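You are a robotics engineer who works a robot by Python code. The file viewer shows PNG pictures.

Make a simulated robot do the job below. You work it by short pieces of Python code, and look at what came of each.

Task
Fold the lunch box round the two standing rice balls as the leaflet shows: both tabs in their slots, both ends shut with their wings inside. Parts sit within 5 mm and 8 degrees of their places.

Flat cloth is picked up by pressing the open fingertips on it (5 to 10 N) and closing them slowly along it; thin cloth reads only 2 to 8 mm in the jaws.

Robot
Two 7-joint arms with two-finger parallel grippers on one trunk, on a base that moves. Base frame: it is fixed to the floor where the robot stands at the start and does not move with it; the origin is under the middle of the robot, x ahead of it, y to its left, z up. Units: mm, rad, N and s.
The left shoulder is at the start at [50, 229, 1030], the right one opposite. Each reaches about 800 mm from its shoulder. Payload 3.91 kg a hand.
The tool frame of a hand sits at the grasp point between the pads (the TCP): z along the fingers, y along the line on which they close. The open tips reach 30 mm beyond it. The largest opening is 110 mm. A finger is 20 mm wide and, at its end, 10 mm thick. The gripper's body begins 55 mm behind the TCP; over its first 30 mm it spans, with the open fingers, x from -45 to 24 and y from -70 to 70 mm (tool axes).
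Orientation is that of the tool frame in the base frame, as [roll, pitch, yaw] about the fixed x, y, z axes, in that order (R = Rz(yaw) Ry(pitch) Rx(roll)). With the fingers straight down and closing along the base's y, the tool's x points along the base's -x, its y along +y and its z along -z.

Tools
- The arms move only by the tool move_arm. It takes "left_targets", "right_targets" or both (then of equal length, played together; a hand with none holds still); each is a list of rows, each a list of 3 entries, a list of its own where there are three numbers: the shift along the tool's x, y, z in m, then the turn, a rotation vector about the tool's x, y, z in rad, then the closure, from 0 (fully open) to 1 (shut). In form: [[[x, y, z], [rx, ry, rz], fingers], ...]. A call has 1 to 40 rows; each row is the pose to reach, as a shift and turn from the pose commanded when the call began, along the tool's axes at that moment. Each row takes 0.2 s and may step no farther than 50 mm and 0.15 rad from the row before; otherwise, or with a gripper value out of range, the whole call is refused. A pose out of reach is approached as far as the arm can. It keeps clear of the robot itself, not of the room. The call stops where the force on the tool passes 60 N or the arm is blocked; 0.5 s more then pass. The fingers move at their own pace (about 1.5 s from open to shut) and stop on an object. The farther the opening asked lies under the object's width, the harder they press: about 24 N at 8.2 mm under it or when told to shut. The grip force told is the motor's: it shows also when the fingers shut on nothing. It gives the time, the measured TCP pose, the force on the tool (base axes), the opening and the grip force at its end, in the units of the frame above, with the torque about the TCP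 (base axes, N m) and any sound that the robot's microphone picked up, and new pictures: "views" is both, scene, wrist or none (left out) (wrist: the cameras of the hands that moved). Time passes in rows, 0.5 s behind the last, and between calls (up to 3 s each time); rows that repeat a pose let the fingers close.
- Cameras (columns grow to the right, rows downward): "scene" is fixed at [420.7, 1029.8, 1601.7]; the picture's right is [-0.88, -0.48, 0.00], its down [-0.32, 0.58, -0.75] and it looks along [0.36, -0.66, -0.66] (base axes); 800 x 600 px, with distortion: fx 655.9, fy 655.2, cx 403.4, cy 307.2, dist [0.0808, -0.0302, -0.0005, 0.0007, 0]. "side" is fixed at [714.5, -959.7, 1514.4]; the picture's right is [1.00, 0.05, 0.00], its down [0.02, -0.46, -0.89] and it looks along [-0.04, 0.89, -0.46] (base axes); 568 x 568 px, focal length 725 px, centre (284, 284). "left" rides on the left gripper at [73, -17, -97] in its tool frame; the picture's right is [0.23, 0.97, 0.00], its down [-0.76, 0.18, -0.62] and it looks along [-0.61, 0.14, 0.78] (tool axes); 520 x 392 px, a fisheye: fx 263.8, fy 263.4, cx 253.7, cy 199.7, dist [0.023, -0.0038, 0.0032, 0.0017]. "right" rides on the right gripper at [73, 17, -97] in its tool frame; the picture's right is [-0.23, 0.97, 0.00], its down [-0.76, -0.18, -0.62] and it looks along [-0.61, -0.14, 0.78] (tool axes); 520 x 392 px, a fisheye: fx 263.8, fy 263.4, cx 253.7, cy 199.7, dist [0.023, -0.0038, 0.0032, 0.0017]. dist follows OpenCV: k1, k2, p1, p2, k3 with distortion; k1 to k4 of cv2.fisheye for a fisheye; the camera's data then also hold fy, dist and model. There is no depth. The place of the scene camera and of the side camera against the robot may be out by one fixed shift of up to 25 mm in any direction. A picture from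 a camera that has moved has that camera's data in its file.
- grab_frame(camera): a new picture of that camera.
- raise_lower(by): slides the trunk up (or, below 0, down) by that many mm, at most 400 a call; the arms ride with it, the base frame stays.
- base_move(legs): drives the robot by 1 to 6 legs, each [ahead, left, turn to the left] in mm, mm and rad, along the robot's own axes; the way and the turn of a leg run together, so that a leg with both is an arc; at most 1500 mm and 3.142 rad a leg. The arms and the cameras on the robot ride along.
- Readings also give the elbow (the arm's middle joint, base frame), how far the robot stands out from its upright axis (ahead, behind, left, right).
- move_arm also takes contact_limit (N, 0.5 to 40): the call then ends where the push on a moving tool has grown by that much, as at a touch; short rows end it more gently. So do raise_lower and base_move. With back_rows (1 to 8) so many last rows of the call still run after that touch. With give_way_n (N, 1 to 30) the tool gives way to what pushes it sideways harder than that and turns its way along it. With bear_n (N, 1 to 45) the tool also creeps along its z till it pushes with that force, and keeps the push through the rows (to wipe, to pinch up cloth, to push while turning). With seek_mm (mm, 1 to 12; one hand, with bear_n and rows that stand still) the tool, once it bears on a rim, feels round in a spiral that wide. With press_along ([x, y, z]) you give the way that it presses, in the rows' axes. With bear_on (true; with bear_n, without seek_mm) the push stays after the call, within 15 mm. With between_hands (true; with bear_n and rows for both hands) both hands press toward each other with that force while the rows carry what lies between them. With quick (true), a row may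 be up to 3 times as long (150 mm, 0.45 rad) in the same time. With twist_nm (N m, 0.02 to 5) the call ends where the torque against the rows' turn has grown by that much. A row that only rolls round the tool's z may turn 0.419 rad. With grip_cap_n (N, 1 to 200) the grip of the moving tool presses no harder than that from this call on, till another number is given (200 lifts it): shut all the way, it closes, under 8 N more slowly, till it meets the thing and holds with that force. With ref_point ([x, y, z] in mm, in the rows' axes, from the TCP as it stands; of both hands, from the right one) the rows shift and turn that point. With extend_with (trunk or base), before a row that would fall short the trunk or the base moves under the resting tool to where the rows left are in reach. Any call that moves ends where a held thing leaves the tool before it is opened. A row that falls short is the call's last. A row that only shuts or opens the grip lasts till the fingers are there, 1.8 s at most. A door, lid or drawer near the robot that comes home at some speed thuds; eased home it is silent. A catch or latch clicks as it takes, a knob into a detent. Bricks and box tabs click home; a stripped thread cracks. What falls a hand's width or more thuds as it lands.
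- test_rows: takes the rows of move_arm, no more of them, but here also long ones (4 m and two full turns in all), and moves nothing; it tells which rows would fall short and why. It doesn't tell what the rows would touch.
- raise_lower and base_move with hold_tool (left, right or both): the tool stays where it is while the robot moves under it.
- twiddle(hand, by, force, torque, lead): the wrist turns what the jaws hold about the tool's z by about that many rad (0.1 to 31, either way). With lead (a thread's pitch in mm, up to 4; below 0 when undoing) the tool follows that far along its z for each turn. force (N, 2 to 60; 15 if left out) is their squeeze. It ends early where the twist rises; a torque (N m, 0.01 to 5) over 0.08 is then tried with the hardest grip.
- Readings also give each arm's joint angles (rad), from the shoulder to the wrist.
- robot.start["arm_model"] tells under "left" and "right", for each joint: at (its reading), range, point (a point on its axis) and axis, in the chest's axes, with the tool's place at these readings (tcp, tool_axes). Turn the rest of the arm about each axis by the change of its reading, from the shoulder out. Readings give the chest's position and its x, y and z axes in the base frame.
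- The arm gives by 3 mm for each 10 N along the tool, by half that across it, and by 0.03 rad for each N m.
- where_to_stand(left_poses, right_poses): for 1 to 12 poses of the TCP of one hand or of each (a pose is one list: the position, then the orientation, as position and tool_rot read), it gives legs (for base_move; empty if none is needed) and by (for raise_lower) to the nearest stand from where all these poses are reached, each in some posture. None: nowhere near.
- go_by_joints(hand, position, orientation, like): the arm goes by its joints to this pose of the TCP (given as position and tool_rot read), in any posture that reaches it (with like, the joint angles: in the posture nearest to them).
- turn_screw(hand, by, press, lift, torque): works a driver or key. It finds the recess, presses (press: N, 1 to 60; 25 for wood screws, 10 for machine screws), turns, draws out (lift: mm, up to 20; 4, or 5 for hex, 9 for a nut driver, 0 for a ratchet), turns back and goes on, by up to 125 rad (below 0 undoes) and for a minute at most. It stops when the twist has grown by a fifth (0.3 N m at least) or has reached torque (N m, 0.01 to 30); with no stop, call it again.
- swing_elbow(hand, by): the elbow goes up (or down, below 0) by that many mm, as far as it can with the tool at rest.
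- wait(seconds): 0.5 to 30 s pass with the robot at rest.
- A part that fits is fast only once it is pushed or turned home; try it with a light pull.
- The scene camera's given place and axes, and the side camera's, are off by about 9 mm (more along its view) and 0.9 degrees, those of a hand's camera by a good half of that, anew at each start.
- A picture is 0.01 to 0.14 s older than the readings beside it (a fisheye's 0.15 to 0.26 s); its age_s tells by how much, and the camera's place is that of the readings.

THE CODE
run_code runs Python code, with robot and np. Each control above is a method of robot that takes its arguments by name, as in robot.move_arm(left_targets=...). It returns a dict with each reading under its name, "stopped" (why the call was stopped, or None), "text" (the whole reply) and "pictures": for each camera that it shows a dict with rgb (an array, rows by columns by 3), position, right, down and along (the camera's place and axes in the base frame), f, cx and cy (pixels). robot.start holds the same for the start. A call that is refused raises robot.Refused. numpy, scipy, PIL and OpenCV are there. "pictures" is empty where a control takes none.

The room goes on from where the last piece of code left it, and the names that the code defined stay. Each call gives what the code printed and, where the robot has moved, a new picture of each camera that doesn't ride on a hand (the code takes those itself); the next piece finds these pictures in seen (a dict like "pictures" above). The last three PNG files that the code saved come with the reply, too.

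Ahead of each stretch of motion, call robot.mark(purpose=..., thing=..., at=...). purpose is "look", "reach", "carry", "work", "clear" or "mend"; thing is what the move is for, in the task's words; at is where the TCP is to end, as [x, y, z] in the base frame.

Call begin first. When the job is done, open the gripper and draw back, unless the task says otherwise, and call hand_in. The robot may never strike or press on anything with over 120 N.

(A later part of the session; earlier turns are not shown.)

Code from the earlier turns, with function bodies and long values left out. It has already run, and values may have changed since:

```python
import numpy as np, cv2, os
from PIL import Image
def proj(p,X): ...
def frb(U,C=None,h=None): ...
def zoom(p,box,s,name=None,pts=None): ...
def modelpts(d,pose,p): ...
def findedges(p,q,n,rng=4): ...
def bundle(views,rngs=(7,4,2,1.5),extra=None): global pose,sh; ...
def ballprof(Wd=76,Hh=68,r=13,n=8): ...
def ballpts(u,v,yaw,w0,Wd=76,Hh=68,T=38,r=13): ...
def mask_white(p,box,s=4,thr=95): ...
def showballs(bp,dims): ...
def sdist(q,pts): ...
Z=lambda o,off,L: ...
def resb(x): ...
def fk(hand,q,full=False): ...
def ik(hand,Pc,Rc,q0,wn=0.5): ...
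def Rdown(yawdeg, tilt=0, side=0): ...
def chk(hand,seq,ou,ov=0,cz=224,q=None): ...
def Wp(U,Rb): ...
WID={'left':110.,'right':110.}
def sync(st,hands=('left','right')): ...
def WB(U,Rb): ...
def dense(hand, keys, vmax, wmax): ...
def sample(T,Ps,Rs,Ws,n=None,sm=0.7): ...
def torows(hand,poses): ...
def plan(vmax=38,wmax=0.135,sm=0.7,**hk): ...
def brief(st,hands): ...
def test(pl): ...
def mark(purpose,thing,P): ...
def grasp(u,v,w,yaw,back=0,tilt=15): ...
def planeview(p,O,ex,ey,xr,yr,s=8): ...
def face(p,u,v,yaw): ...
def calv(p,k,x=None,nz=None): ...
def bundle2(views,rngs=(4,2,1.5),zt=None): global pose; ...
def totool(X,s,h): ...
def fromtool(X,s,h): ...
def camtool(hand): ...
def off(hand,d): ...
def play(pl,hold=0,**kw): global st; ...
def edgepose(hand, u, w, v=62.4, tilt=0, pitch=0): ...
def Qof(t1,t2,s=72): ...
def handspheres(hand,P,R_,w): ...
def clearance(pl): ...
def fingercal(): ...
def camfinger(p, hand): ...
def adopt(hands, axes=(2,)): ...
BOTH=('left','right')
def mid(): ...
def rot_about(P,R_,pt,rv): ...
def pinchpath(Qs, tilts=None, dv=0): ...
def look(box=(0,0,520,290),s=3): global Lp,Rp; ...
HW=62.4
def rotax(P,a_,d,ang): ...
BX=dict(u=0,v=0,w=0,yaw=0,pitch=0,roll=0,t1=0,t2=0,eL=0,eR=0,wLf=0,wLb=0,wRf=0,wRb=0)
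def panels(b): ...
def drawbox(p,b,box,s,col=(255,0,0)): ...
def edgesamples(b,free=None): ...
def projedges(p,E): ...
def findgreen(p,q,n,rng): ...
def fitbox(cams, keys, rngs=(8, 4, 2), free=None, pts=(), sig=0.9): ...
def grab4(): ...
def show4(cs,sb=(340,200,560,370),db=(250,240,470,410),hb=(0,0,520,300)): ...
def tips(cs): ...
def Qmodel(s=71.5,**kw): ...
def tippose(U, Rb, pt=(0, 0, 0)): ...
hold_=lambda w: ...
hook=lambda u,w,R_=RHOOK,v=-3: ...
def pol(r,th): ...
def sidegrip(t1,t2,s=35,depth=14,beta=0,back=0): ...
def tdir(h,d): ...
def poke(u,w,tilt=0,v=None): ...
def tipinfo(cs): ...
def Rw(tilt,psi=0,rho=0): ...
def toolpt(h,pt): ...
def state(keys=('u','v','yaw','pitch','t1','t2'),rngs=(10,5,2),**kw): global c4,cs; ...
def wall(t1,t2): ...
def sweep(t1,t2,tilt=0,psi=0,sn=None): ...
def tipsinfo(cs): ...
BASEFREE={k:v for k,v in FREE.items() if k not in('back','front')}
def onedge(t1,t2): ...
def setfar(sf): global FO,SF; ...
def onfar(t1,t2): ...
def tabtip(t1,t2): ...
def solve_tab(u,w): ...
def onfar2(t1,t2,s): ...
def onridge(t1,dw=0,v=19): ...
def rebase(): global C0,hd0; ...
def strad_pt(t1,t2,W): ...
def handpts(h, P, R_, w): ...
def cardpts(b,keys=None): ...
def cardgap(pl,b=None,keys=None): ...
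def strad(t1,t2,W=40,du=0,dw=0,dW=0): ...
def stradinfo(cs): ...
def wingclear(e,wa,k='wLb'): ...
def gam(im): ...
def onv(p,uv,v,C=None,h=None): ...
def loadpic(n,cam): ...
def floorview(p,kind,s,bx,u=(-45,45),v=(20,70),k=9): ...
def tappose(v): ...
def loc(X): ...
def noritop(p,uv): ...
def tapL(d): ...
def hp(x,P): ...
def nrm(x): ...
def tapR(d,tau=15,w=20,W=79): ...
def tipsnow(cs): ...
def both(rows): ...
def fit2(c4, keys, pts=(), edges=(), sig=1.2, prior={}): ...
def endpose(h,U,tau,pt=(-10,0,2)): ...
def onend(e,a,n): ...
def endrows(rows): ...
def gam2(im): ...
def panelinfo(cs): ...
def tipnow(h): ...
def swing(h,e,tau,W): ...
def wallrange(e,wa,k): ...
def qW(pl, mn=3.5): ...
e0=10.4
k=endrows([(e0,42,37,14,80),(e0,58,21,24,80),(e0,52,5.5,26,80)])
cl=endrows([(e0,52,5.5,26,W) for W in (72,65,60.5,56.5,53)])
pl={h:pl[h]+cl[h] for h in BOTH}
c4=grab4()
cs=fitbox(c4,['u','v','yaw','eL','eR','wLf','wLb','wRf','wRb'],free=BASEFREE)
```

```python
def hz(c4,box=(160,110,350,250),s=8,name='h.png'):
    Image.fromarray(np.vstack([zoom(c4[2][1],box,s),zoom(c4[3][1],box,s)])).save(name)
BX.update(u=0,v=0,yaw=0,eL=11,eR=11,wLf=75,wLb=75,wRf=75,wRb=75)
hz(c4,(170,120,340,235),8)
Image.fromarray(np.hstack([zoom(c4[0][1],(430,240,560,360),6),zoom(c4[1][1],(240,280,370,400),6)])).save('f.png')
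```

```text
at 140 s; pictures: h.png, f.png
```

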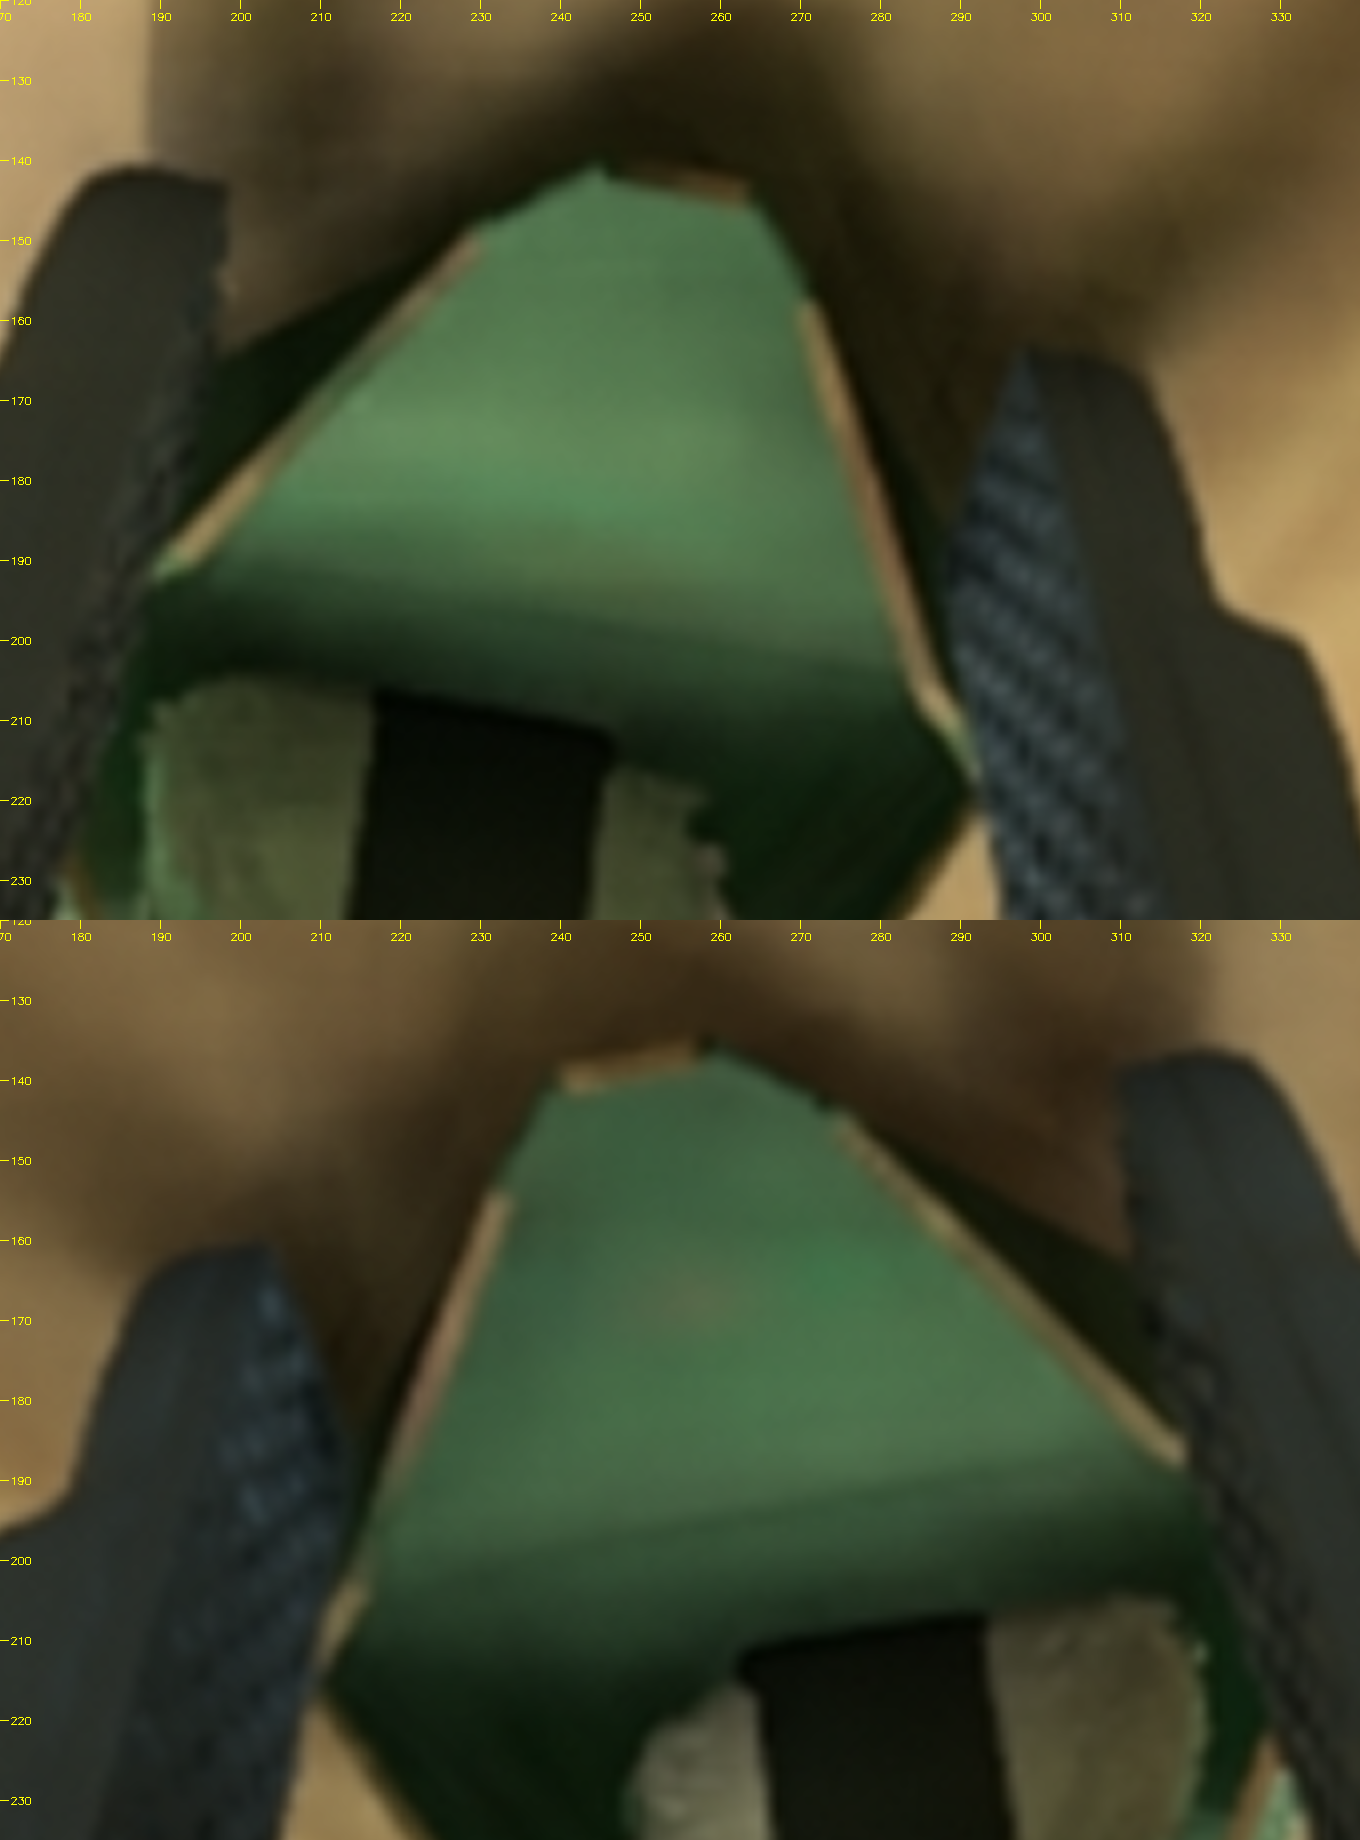

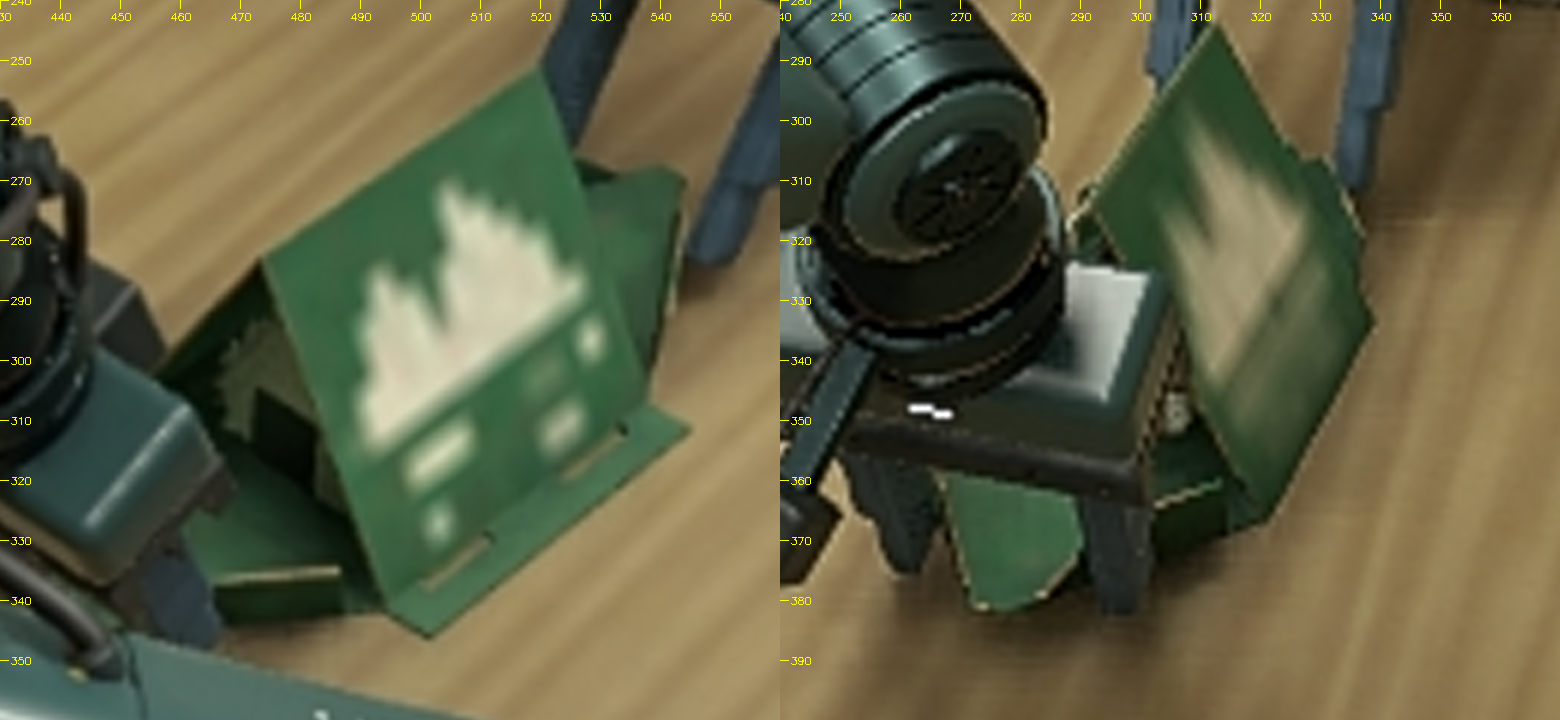

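```python
ALLK=['u','v','yaw','eL','eR','wLf','wLb','wRf','wRb']
pts=[(2,'endL',3,(245.5,141)),(2,'endL',4,(264.3,144)),(2,'wLf',3,(229.5,149.5)),(2,'wLf',2,(194,189)),(2,'wLb',3,(270.8,158.3)),(2,'wLb',2,(285,207)),
(3,'endR',4,(240,140)),(3,'endR',3,(258.5,136)),(3,'wRb',3,(232.5,154.5)),(3,'wRb',2,(214.5,203.5)),(3,'wRf',3,(275,145)),(3,'wRf',2,(317.5,187)),
(0,'wLf',1,(486.5,335)),(1,'wRb',1,(313.5,360.5)),(0,'base',0,(501.5,346)),(0,'base',3,(545,311.5)),(0,'back',1,(473.5,283.3)),(0,'back',2,(519.5,251.3)),(1,'back',1,(312.5,284.5)),(1,'base',1,(338.8,333.5)),(1,'base',2,(321,367))]
cs=fit2(c4,ALLK,pts=pts)
panelinfo(cs); show4(cs,hb=(150,110,360,250))
```

```text
rms 0.63 {'u': (0.8, 0.4), 'v': (-1.2, 0.6), 'yaw': (-0.1, 0.2), 'eL': (6.1, 1.0), 'eR': (7.0, 1.3), 'wLf': (76.1, 1.4), 'wLb': (77.8, 1.2), 'wRf': (69.9, 2.9), 'wRb': (72.0, 1.2)} [ 0.52 -0.22  0.39 -0.01 -1.18  0.83]
left cam [ -0.31 115.36  14.76] a 54.1 n 8.3
left read [ -1.61 113.5   15.89] a 52.4 n 9.7
left cmd [ -0.87 113.75  15.55] a 52.6 n 9.3
right cam [   0.28 -110.89   13.13] a 49.6 n 6.4
right read [  -1.64 -109.95   13.78] a 48.8 n 7.1
right cmd [  -0.67 -111.36   15.55] a 50.4 n 8.7
at 140 s; pictures: f.png
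```

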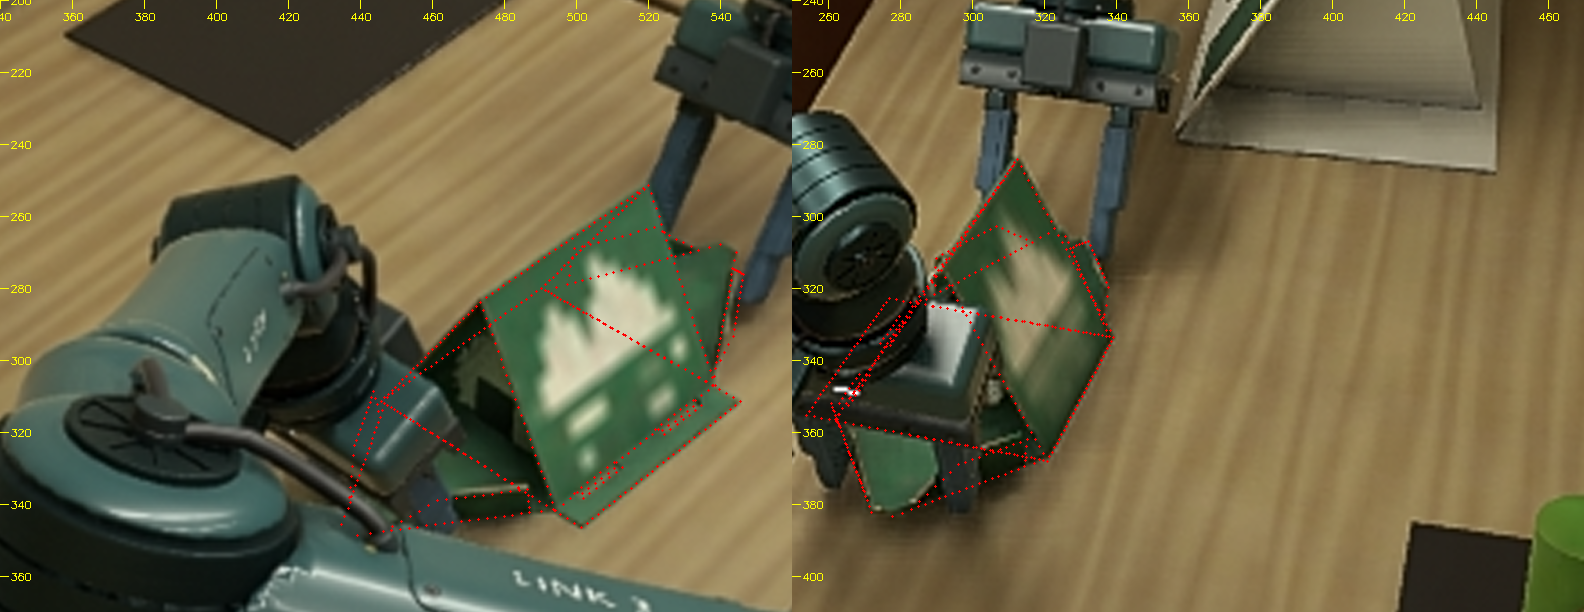

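View /workdir/runs/start0/h.png

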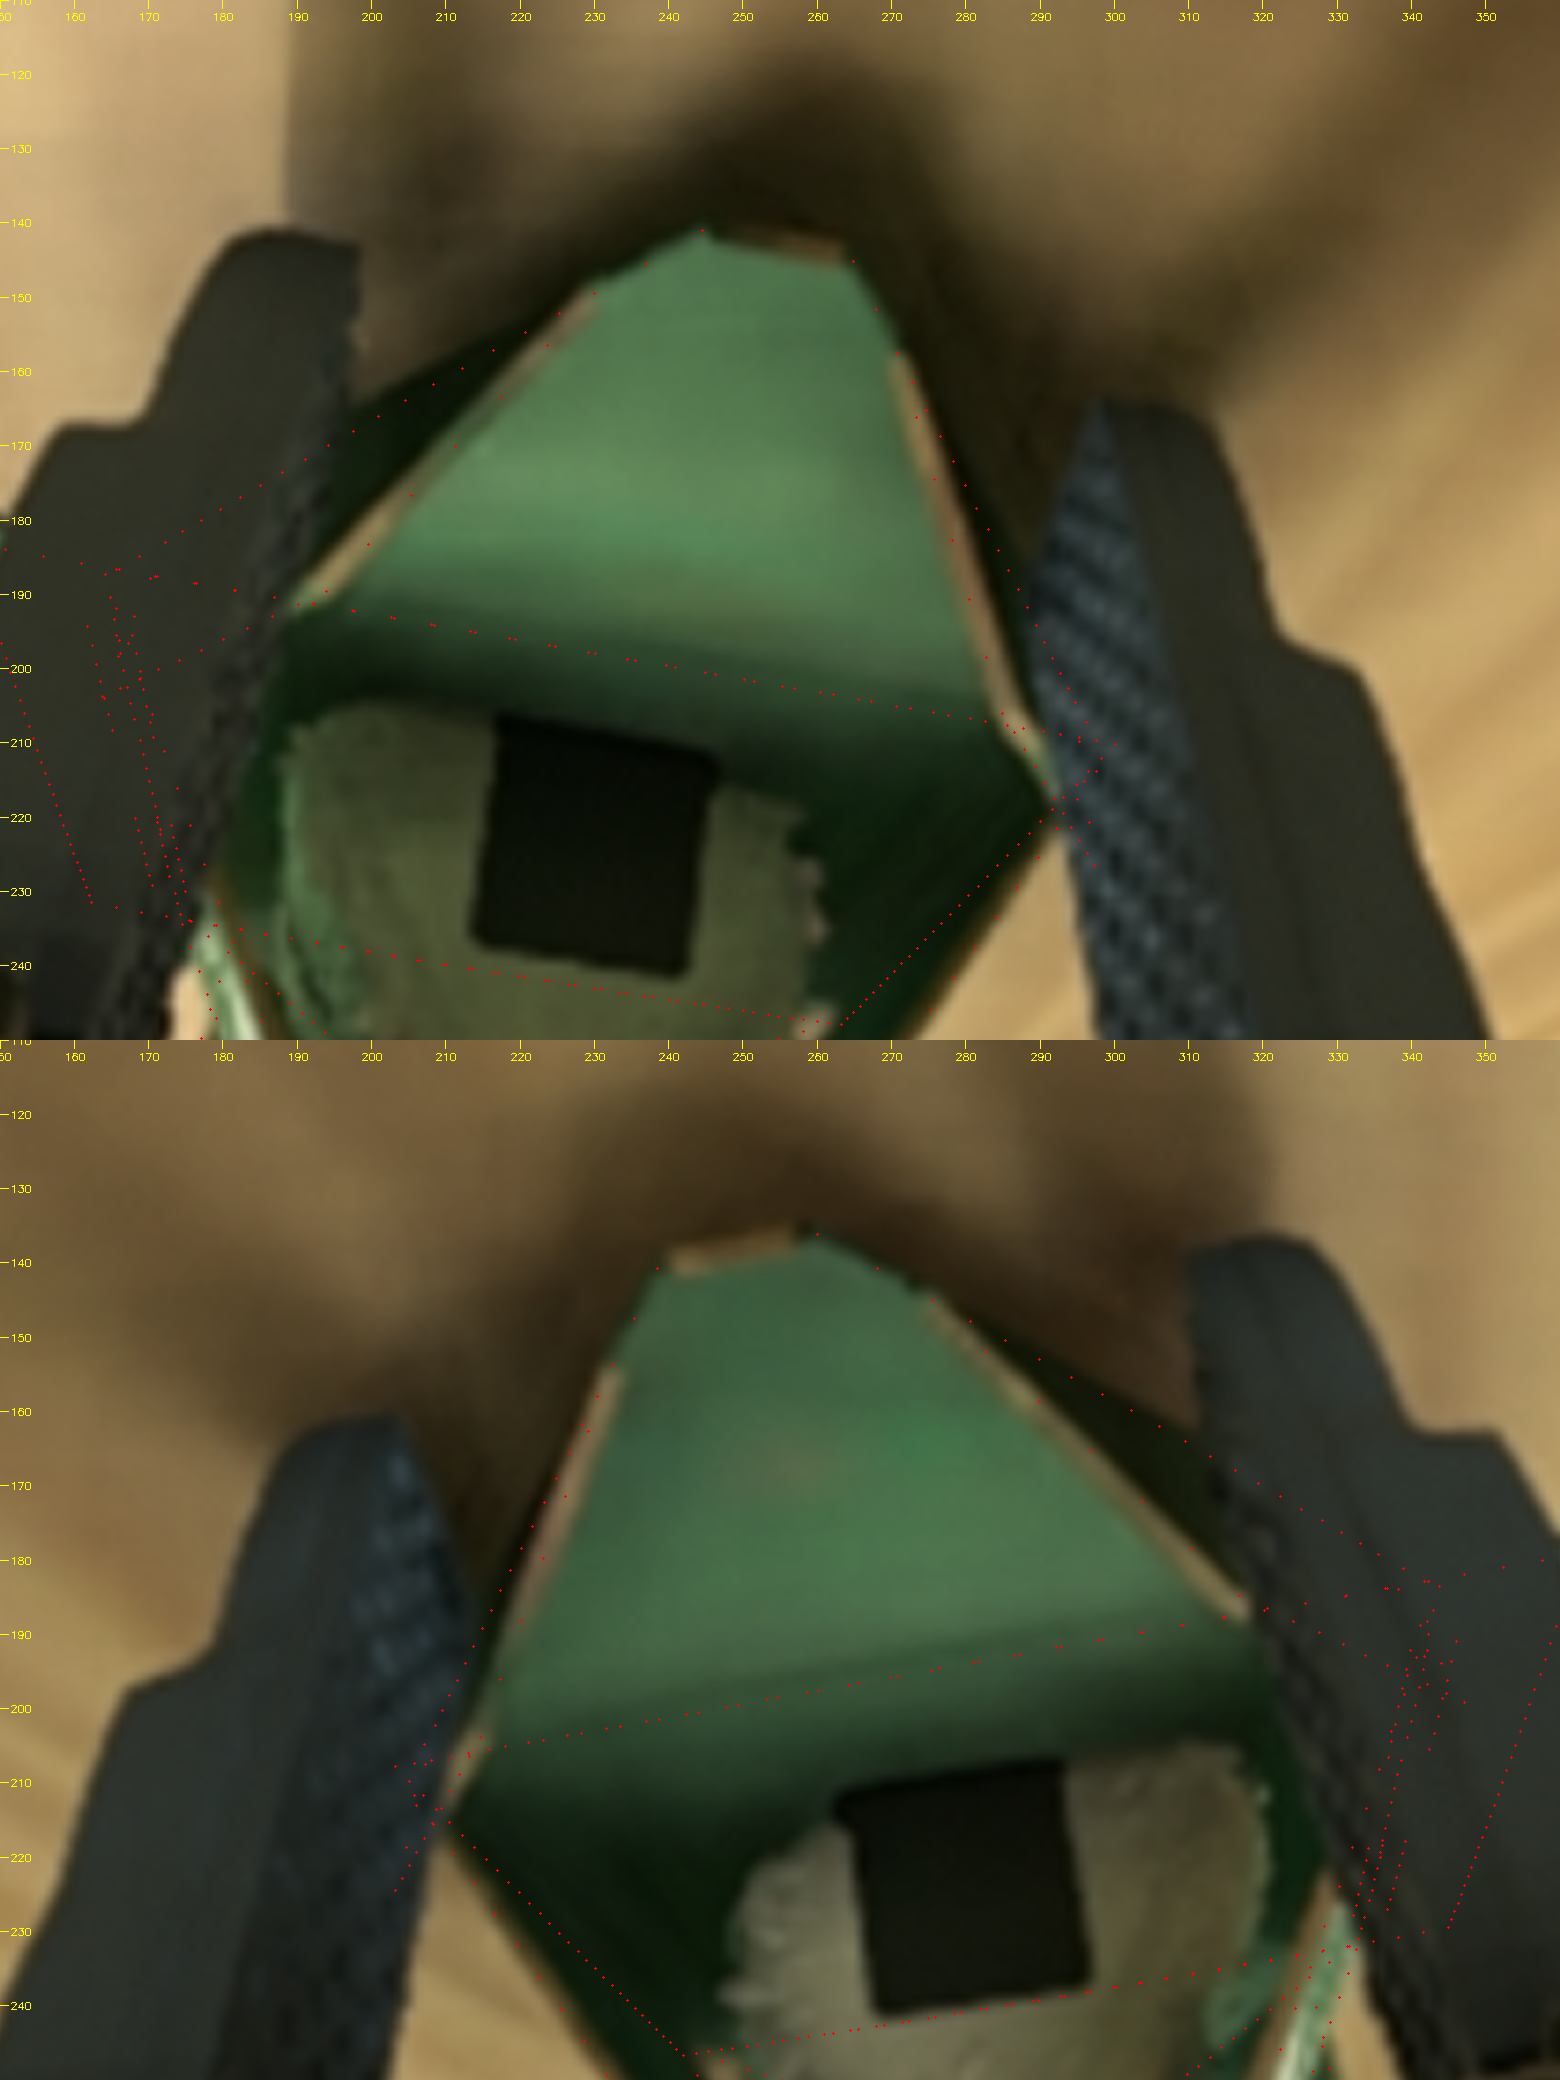

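```python
c4=grab4()
hz(c4,(170,120,340,235),8)
r=robot.grab_frame(camera='right'); print(r['text'][:1500])
```

```text
taken
at 140 s; pictures: h.png
```

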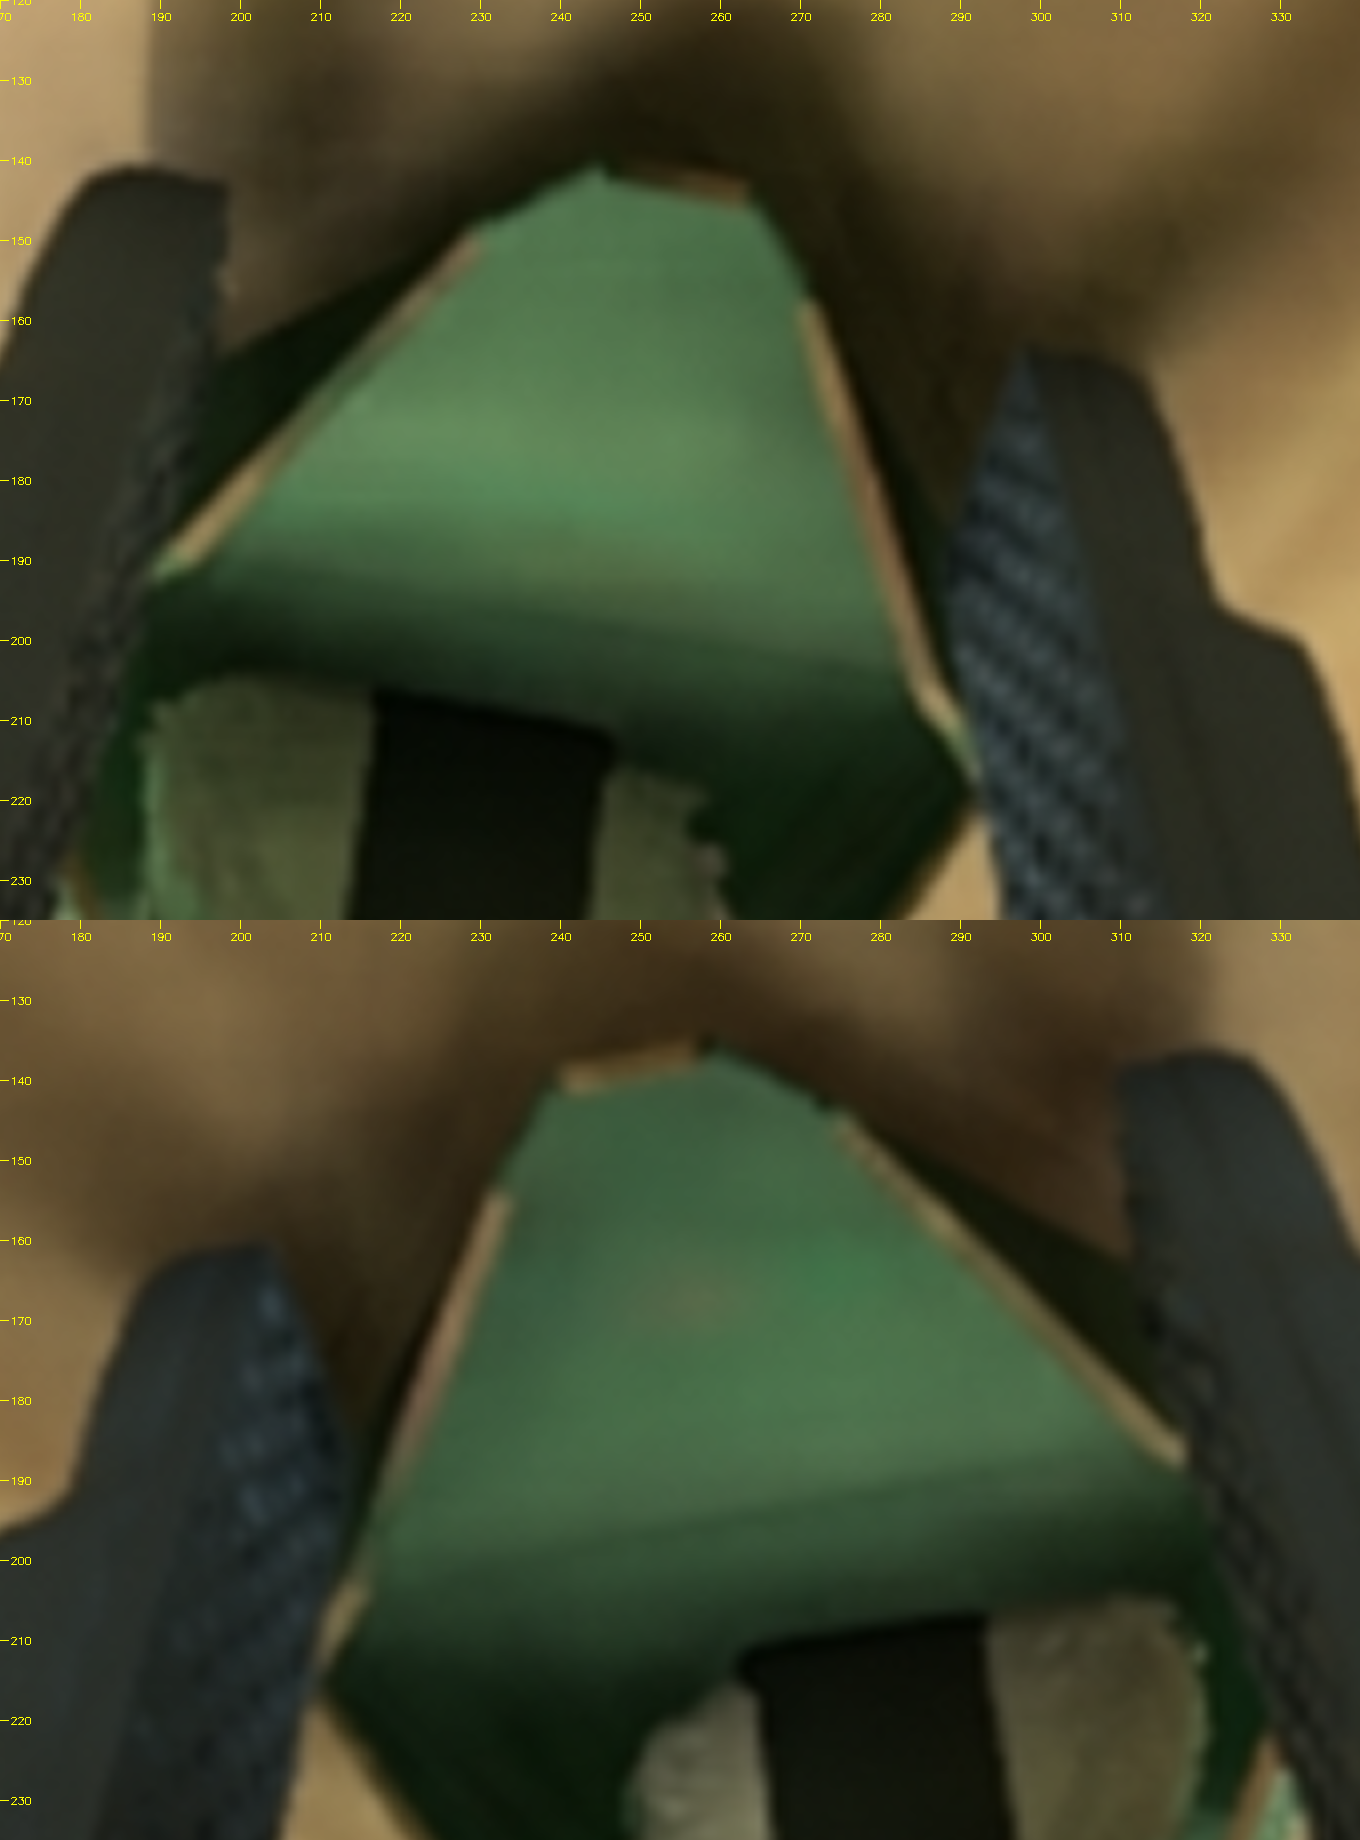

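```python
st=robot.wait(seconds=0.5); brief(st,BOTH)
c4b=grab4()
print([float(np.abs(c4b[i][1]['rgb'].astype(float)-c4[i][1]['rgb'])[120:235,170:340].mean()) for i in (2,3)])
for h,i,A,B in(('left',2,(198,143),(298,164)),('right',3,(203,161),(310,139))):
    Pt,Rt=camfinger(c4b[i][1],h)
    for W in (50,53,56): print(h,W,proj(c4b[i][1],np.array([Pt+Rt@[10,s*W/2,30] for s in(-1,1)]+[Pt+Rt@[-10,s*W/2,30] for s in(-1,1)])).round(1).tolist())
```

```text
t=140.2 stopped=None
 left: box [ -0.9  134.43  36.49] err [-0.9  -0.26  0.36] rot [-0.4   0.04  0.31] F [ 0.11 -0.38 -0.5 ] w 52.5 g 0.7 q [ 1.99  0.75 -2.19  1.89 -1.05  0.81  2.4 ]
 right: box [  -1.16 -133.38   34.29] err [-1.16  1.31 -1.84] rot [ 0.15 -0.18  0.12] F [ 0.72 -0.31 -0.1 ] w 53.3 g 1.0 q [ 1.77  0.9  -1.91  1.89 -1.21  1.    2.42]
 # left_mean force: [-0.13, -0.12, -0.2]
 # right_mean force: [0.22, 0.33, -0.14]
[3.9921227621483375, 4.233589087809037]
left 50 [[203.9, 143.0], [293.9, 161.5], [199.4, 173.7], [283.3, 189.8]]
left 53 [[201.2, 142.5], [296.4, 162.1], [196.9, 173.2], [285.7, 190.2]]
left 56 [[198.4, 142.0], [299.0, 162.7], [194.3, 172.8], [288.1, 190.7]]
right 50 [[210.1, 157.9], [301.6, 139.5], [220.8, 186.8], [306.1, 170.9]]
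right 53 [[207.5, 158.4], [304.4, 139.0], [218.4, 187.2], [308.7, 170.4]]
right 56 [[205.0, 159.0], [307.2, 138.5], [216.0, 187.7], [311.3, 170.0]]
at 140 s; pictures: scene, side
```

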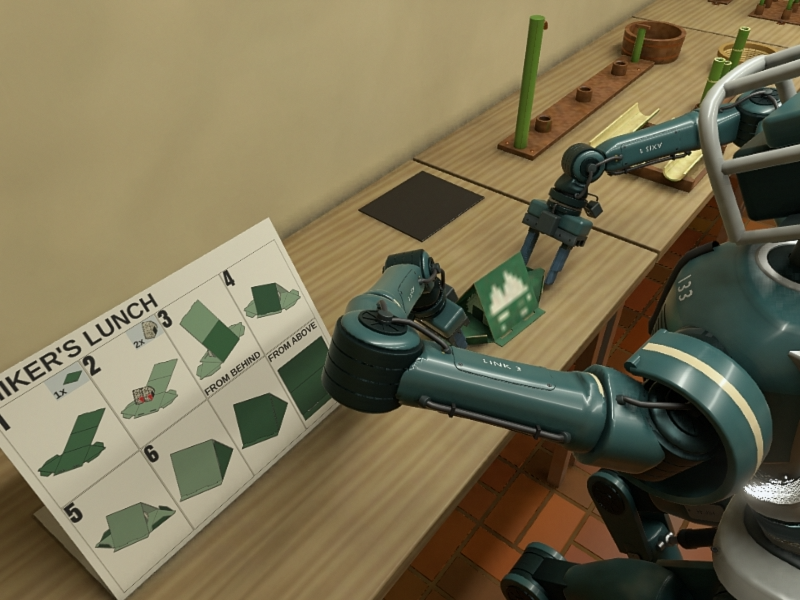

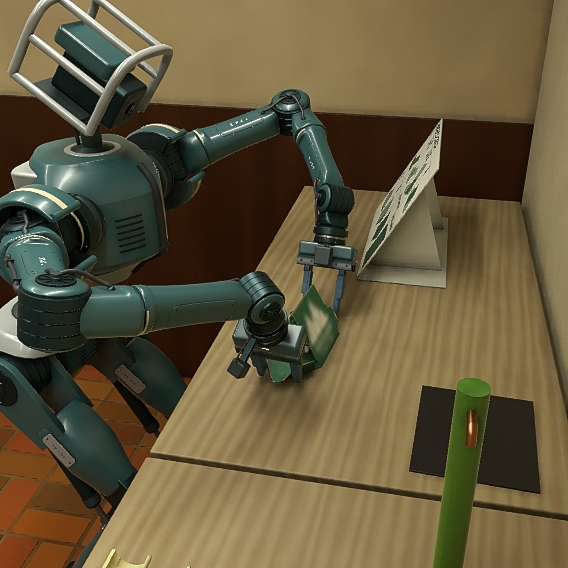

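```python
c4=c4b
hz(c4,(170,120,340,235),8)
Image.fromarray(np.hstack([zoom(c4[0][1],(430,240,560,360),6),zoom(c4[1][1],(240,280,370,400),6)])).save('f.png')
```

```text
at 140 s; pictures: h.png, f.png
```

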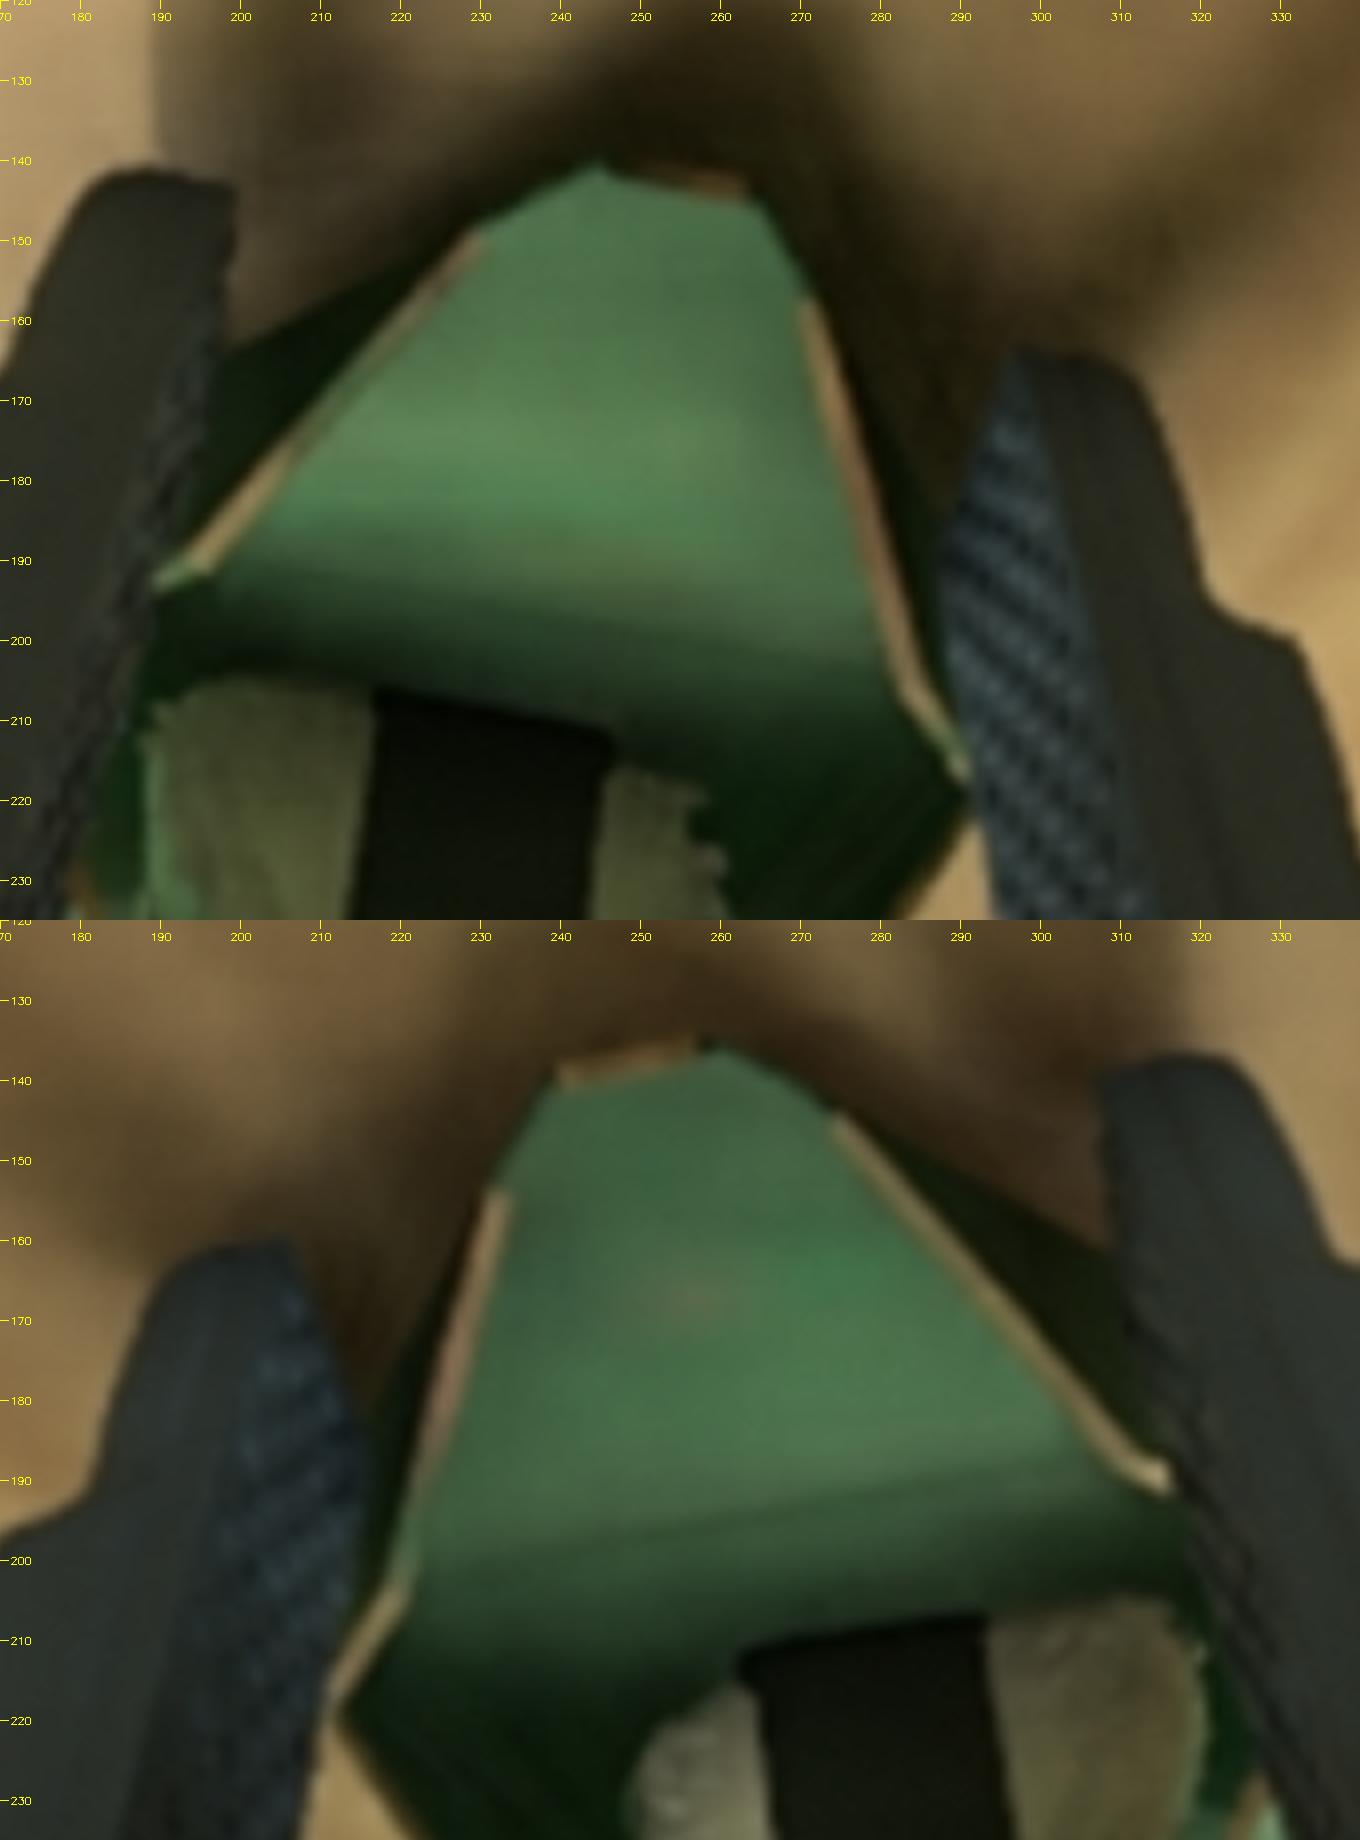

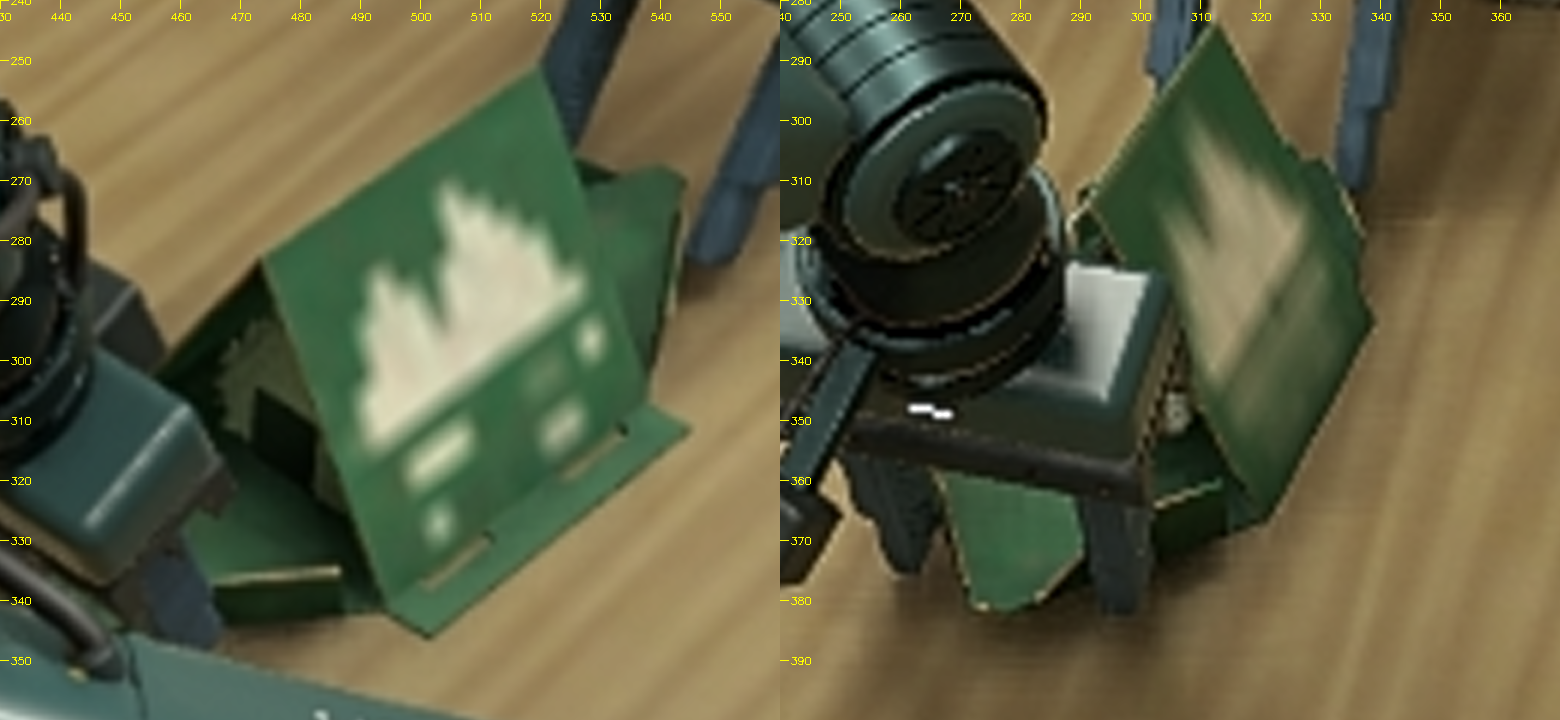

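```python
BOXP=[(0,'base',0,(501.5,346)),(0,'base',3,(545,311.5)),(0,'back',1,(473.5,283.3)),(0,'back',2,(519.5,251.3)),(1,'back',1,(312.5,284.5)),(1,'base',1,(338.8,333.5)),(1,'base',2,(321,367))]
pts=[(2,'endL',3,(245.5,141)),(2,'endL',4,(264.3,144)),(2,'wLf',3,(229.5,149.5)),(2,'wLf',2,(195.3,190.5)),(2,'wLb',3,(270.8,158.3)),(2,'wLb',2,(283.5,207)),
(3,'endR',4,(240,140)),(3,'endR',3,(258.5,136)),(3,'wRb',3,(232.3,154)),(3,'wRb',2,(219.8,204)),(3,'wRf',3,(274.7,144.8)),(3,'wRf',2,(309.5,188)),
(0,'wLf',1,(486.5,335)),(1,'wRb',1,(313.5,360.5)),(1,'endR',3,(272.5,381)),(1,'endR',4,(279.5,382))]
cs=fit2(c4,ALLK,pts=pts+BOXP)
panelinfo(cs)
pn=panels(BX)
for ci,k,j,uv in pts+BOXP: print(ci,k,j,(proj(cs[ci],frb(pn[k][j]))[0]-uv).round(1))
```

```text
rms 0.48 {'u': (0.9, 0.4), 'v': (-0.9, 0.6), 'yaw': (0.2, 0.2), 'eL': (6.1, 1.0), 'eR': (8.3, 0.6), 'wLf': (79.1, 1.2), 'wLb': (80.7, 1.1), 'wRf': (82.7, 1.2), 'wRb': (80.6, 1.1)} [ 0.18 -0.39  0.48 -0.17  0.91  0.04]
left cam [ -0.31 114.97  14.56] a 53.7 n 8.1
left read [ -1.24 113.19  15.89] a 52.1 n 9.6
left cmd [ -0.5  113.43  15.55] a 52.3 n 9.3
right cam [   0.1  -111.02   15.38] a 50.2 n 7.4
right read [  -2.29 -110.29   13.78] a 49.3 n 6.0
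right cmd [  -1.23 -111.68   15.55] a 50.9 n 7.5
2 endL 3 [-1.2 -0. ]
2 endL 4 [0.5 1.1]
2 wLf 3 [0.3 0.1]
2 wLf 2 [-0.1  0.3]
2 wLb 3 [-0.  -0.7]
2 wLb 2 [-0.1 -0.6]
3 endR 4 [-2.   0.8]
3 endR 3 [0.9 0.3]
3 wRb 3 [-0.3 -0.5]
3 wRb 2 [ 0.1 -0.1]
3 wRf 3 [ 0.2 -0.2]
3 wRf 2 [-0. -0.]
0 wLf 1 [-0.1  0.5]
1 wRb 1 [0.9 0.1]
1 endR 3 [-0.   0.3]
1 endR 4 [-1.3  0.4]
0 base 0 [-0.   0.5]
0 base 3 [ 0.4 -0.3]
0 back 1 [-0.3  0.6]
0 back 2 [0.3 0. ]
1 back 1 [-0.1 -0.4]
1 base 1 [ 0.5 -0. ]
1 base 2 [0.1 0.8]
at 140 s; pictures: none, as the robot has not moved
```

```python
BX['yaw']=0.1; rebase()
G={}
def setG():
    for h,k in(('left','eL'),('right','eR')):
        X=tipnow(h); e=np.radians(BX[k]); y,z=X[1]-HW,X[2]-0.75
        G[h]=dict(u=X[0],e=float(BX[k]),a=y*np.cos(e)+z*np.sin(e),n=-y*np.sin(e)+z*np.cos(e))
    print(G)
setG()
def gpose(h,e,tau,da=0,dn=0,du=0): g=G[h]; return endpose(h,(g['u']+du,*onend(e,g['a']+da,g['n']+dn)),tau)
k={h:[(*gpose(h,G[h]['e']+(31-G[h]['e'])*f,26-2*f),53) for f in np.linspace(0.2,1,5)] for h in BOTH}
pl=plan(5,**k); test(pl); clearance(pl)
mark('work','both ends of the lunch box',pl['left'][-1][0])
play(pl,hold=1)
c4=grab4(); hz(c4,(170,120,340,235),8)
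Image.fromarray(np.hstack([zoom(c4[0][1],(430,240,560,360),6),zoom(c4[1][1],(240,280,370,400),6)])).save('f.png')
```

```text
C0 [694.93 172.38 802.41] hd -16.105436362488803
{'left': {'u': np.float64(-0.6693090636823414), 'e': 6.138352041213304, 'a': np.float64(52.3174389186442), 'n': np.float64(9.255419521570852)}, 'right': {'u': np.float64(-1.0621924662552746), 'e': 8.307474569253943, 'a': np.float64(50.898400867885904), 'n': np.float64(7.521491874909904)}}
8 rows: every row is in reach
hand-hand 207.0 7 leaflet 81.0 0 table 70.0 q {'left': array([ 2.04,  0.71, -2.17,  1.89, -1.03,  0.86,  2.45]), 'right': array([ 1.82,  0.85, -1.9 ,  1.89, -1.2 ,  1.05,  2.47])}
t=142.1 stopped=None
 left: box [ -2.59 123.86  56.09] err [-1.93  0.05 -0.88] rot [-0.31 -0.18  0.14] F [ 0.41 -0.71  0.3 ] w 52.5 g 0.8 q [ 2.04  0.71 -2.17  1.89 -1.03  0.85  2.45]
 right: box [  -2.19 -123.02   54.79] err [-1.13  0.48  0.04] rot [ 0.04 -0.06  0.16] F [-0.45 -0.96  0.9 ] w 53.2 g 0.6 q [ 1.82  0.86 -1.89  1.9  -1.2   1.05  2.48]
 # left joints allow a turn about the tool's z of: [5.585, -0.873]
 # right joints allow a turn about the tool's z of: [0.524, -5.411]
at 142 s; pictures: scene, side, h.png, f.png
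```

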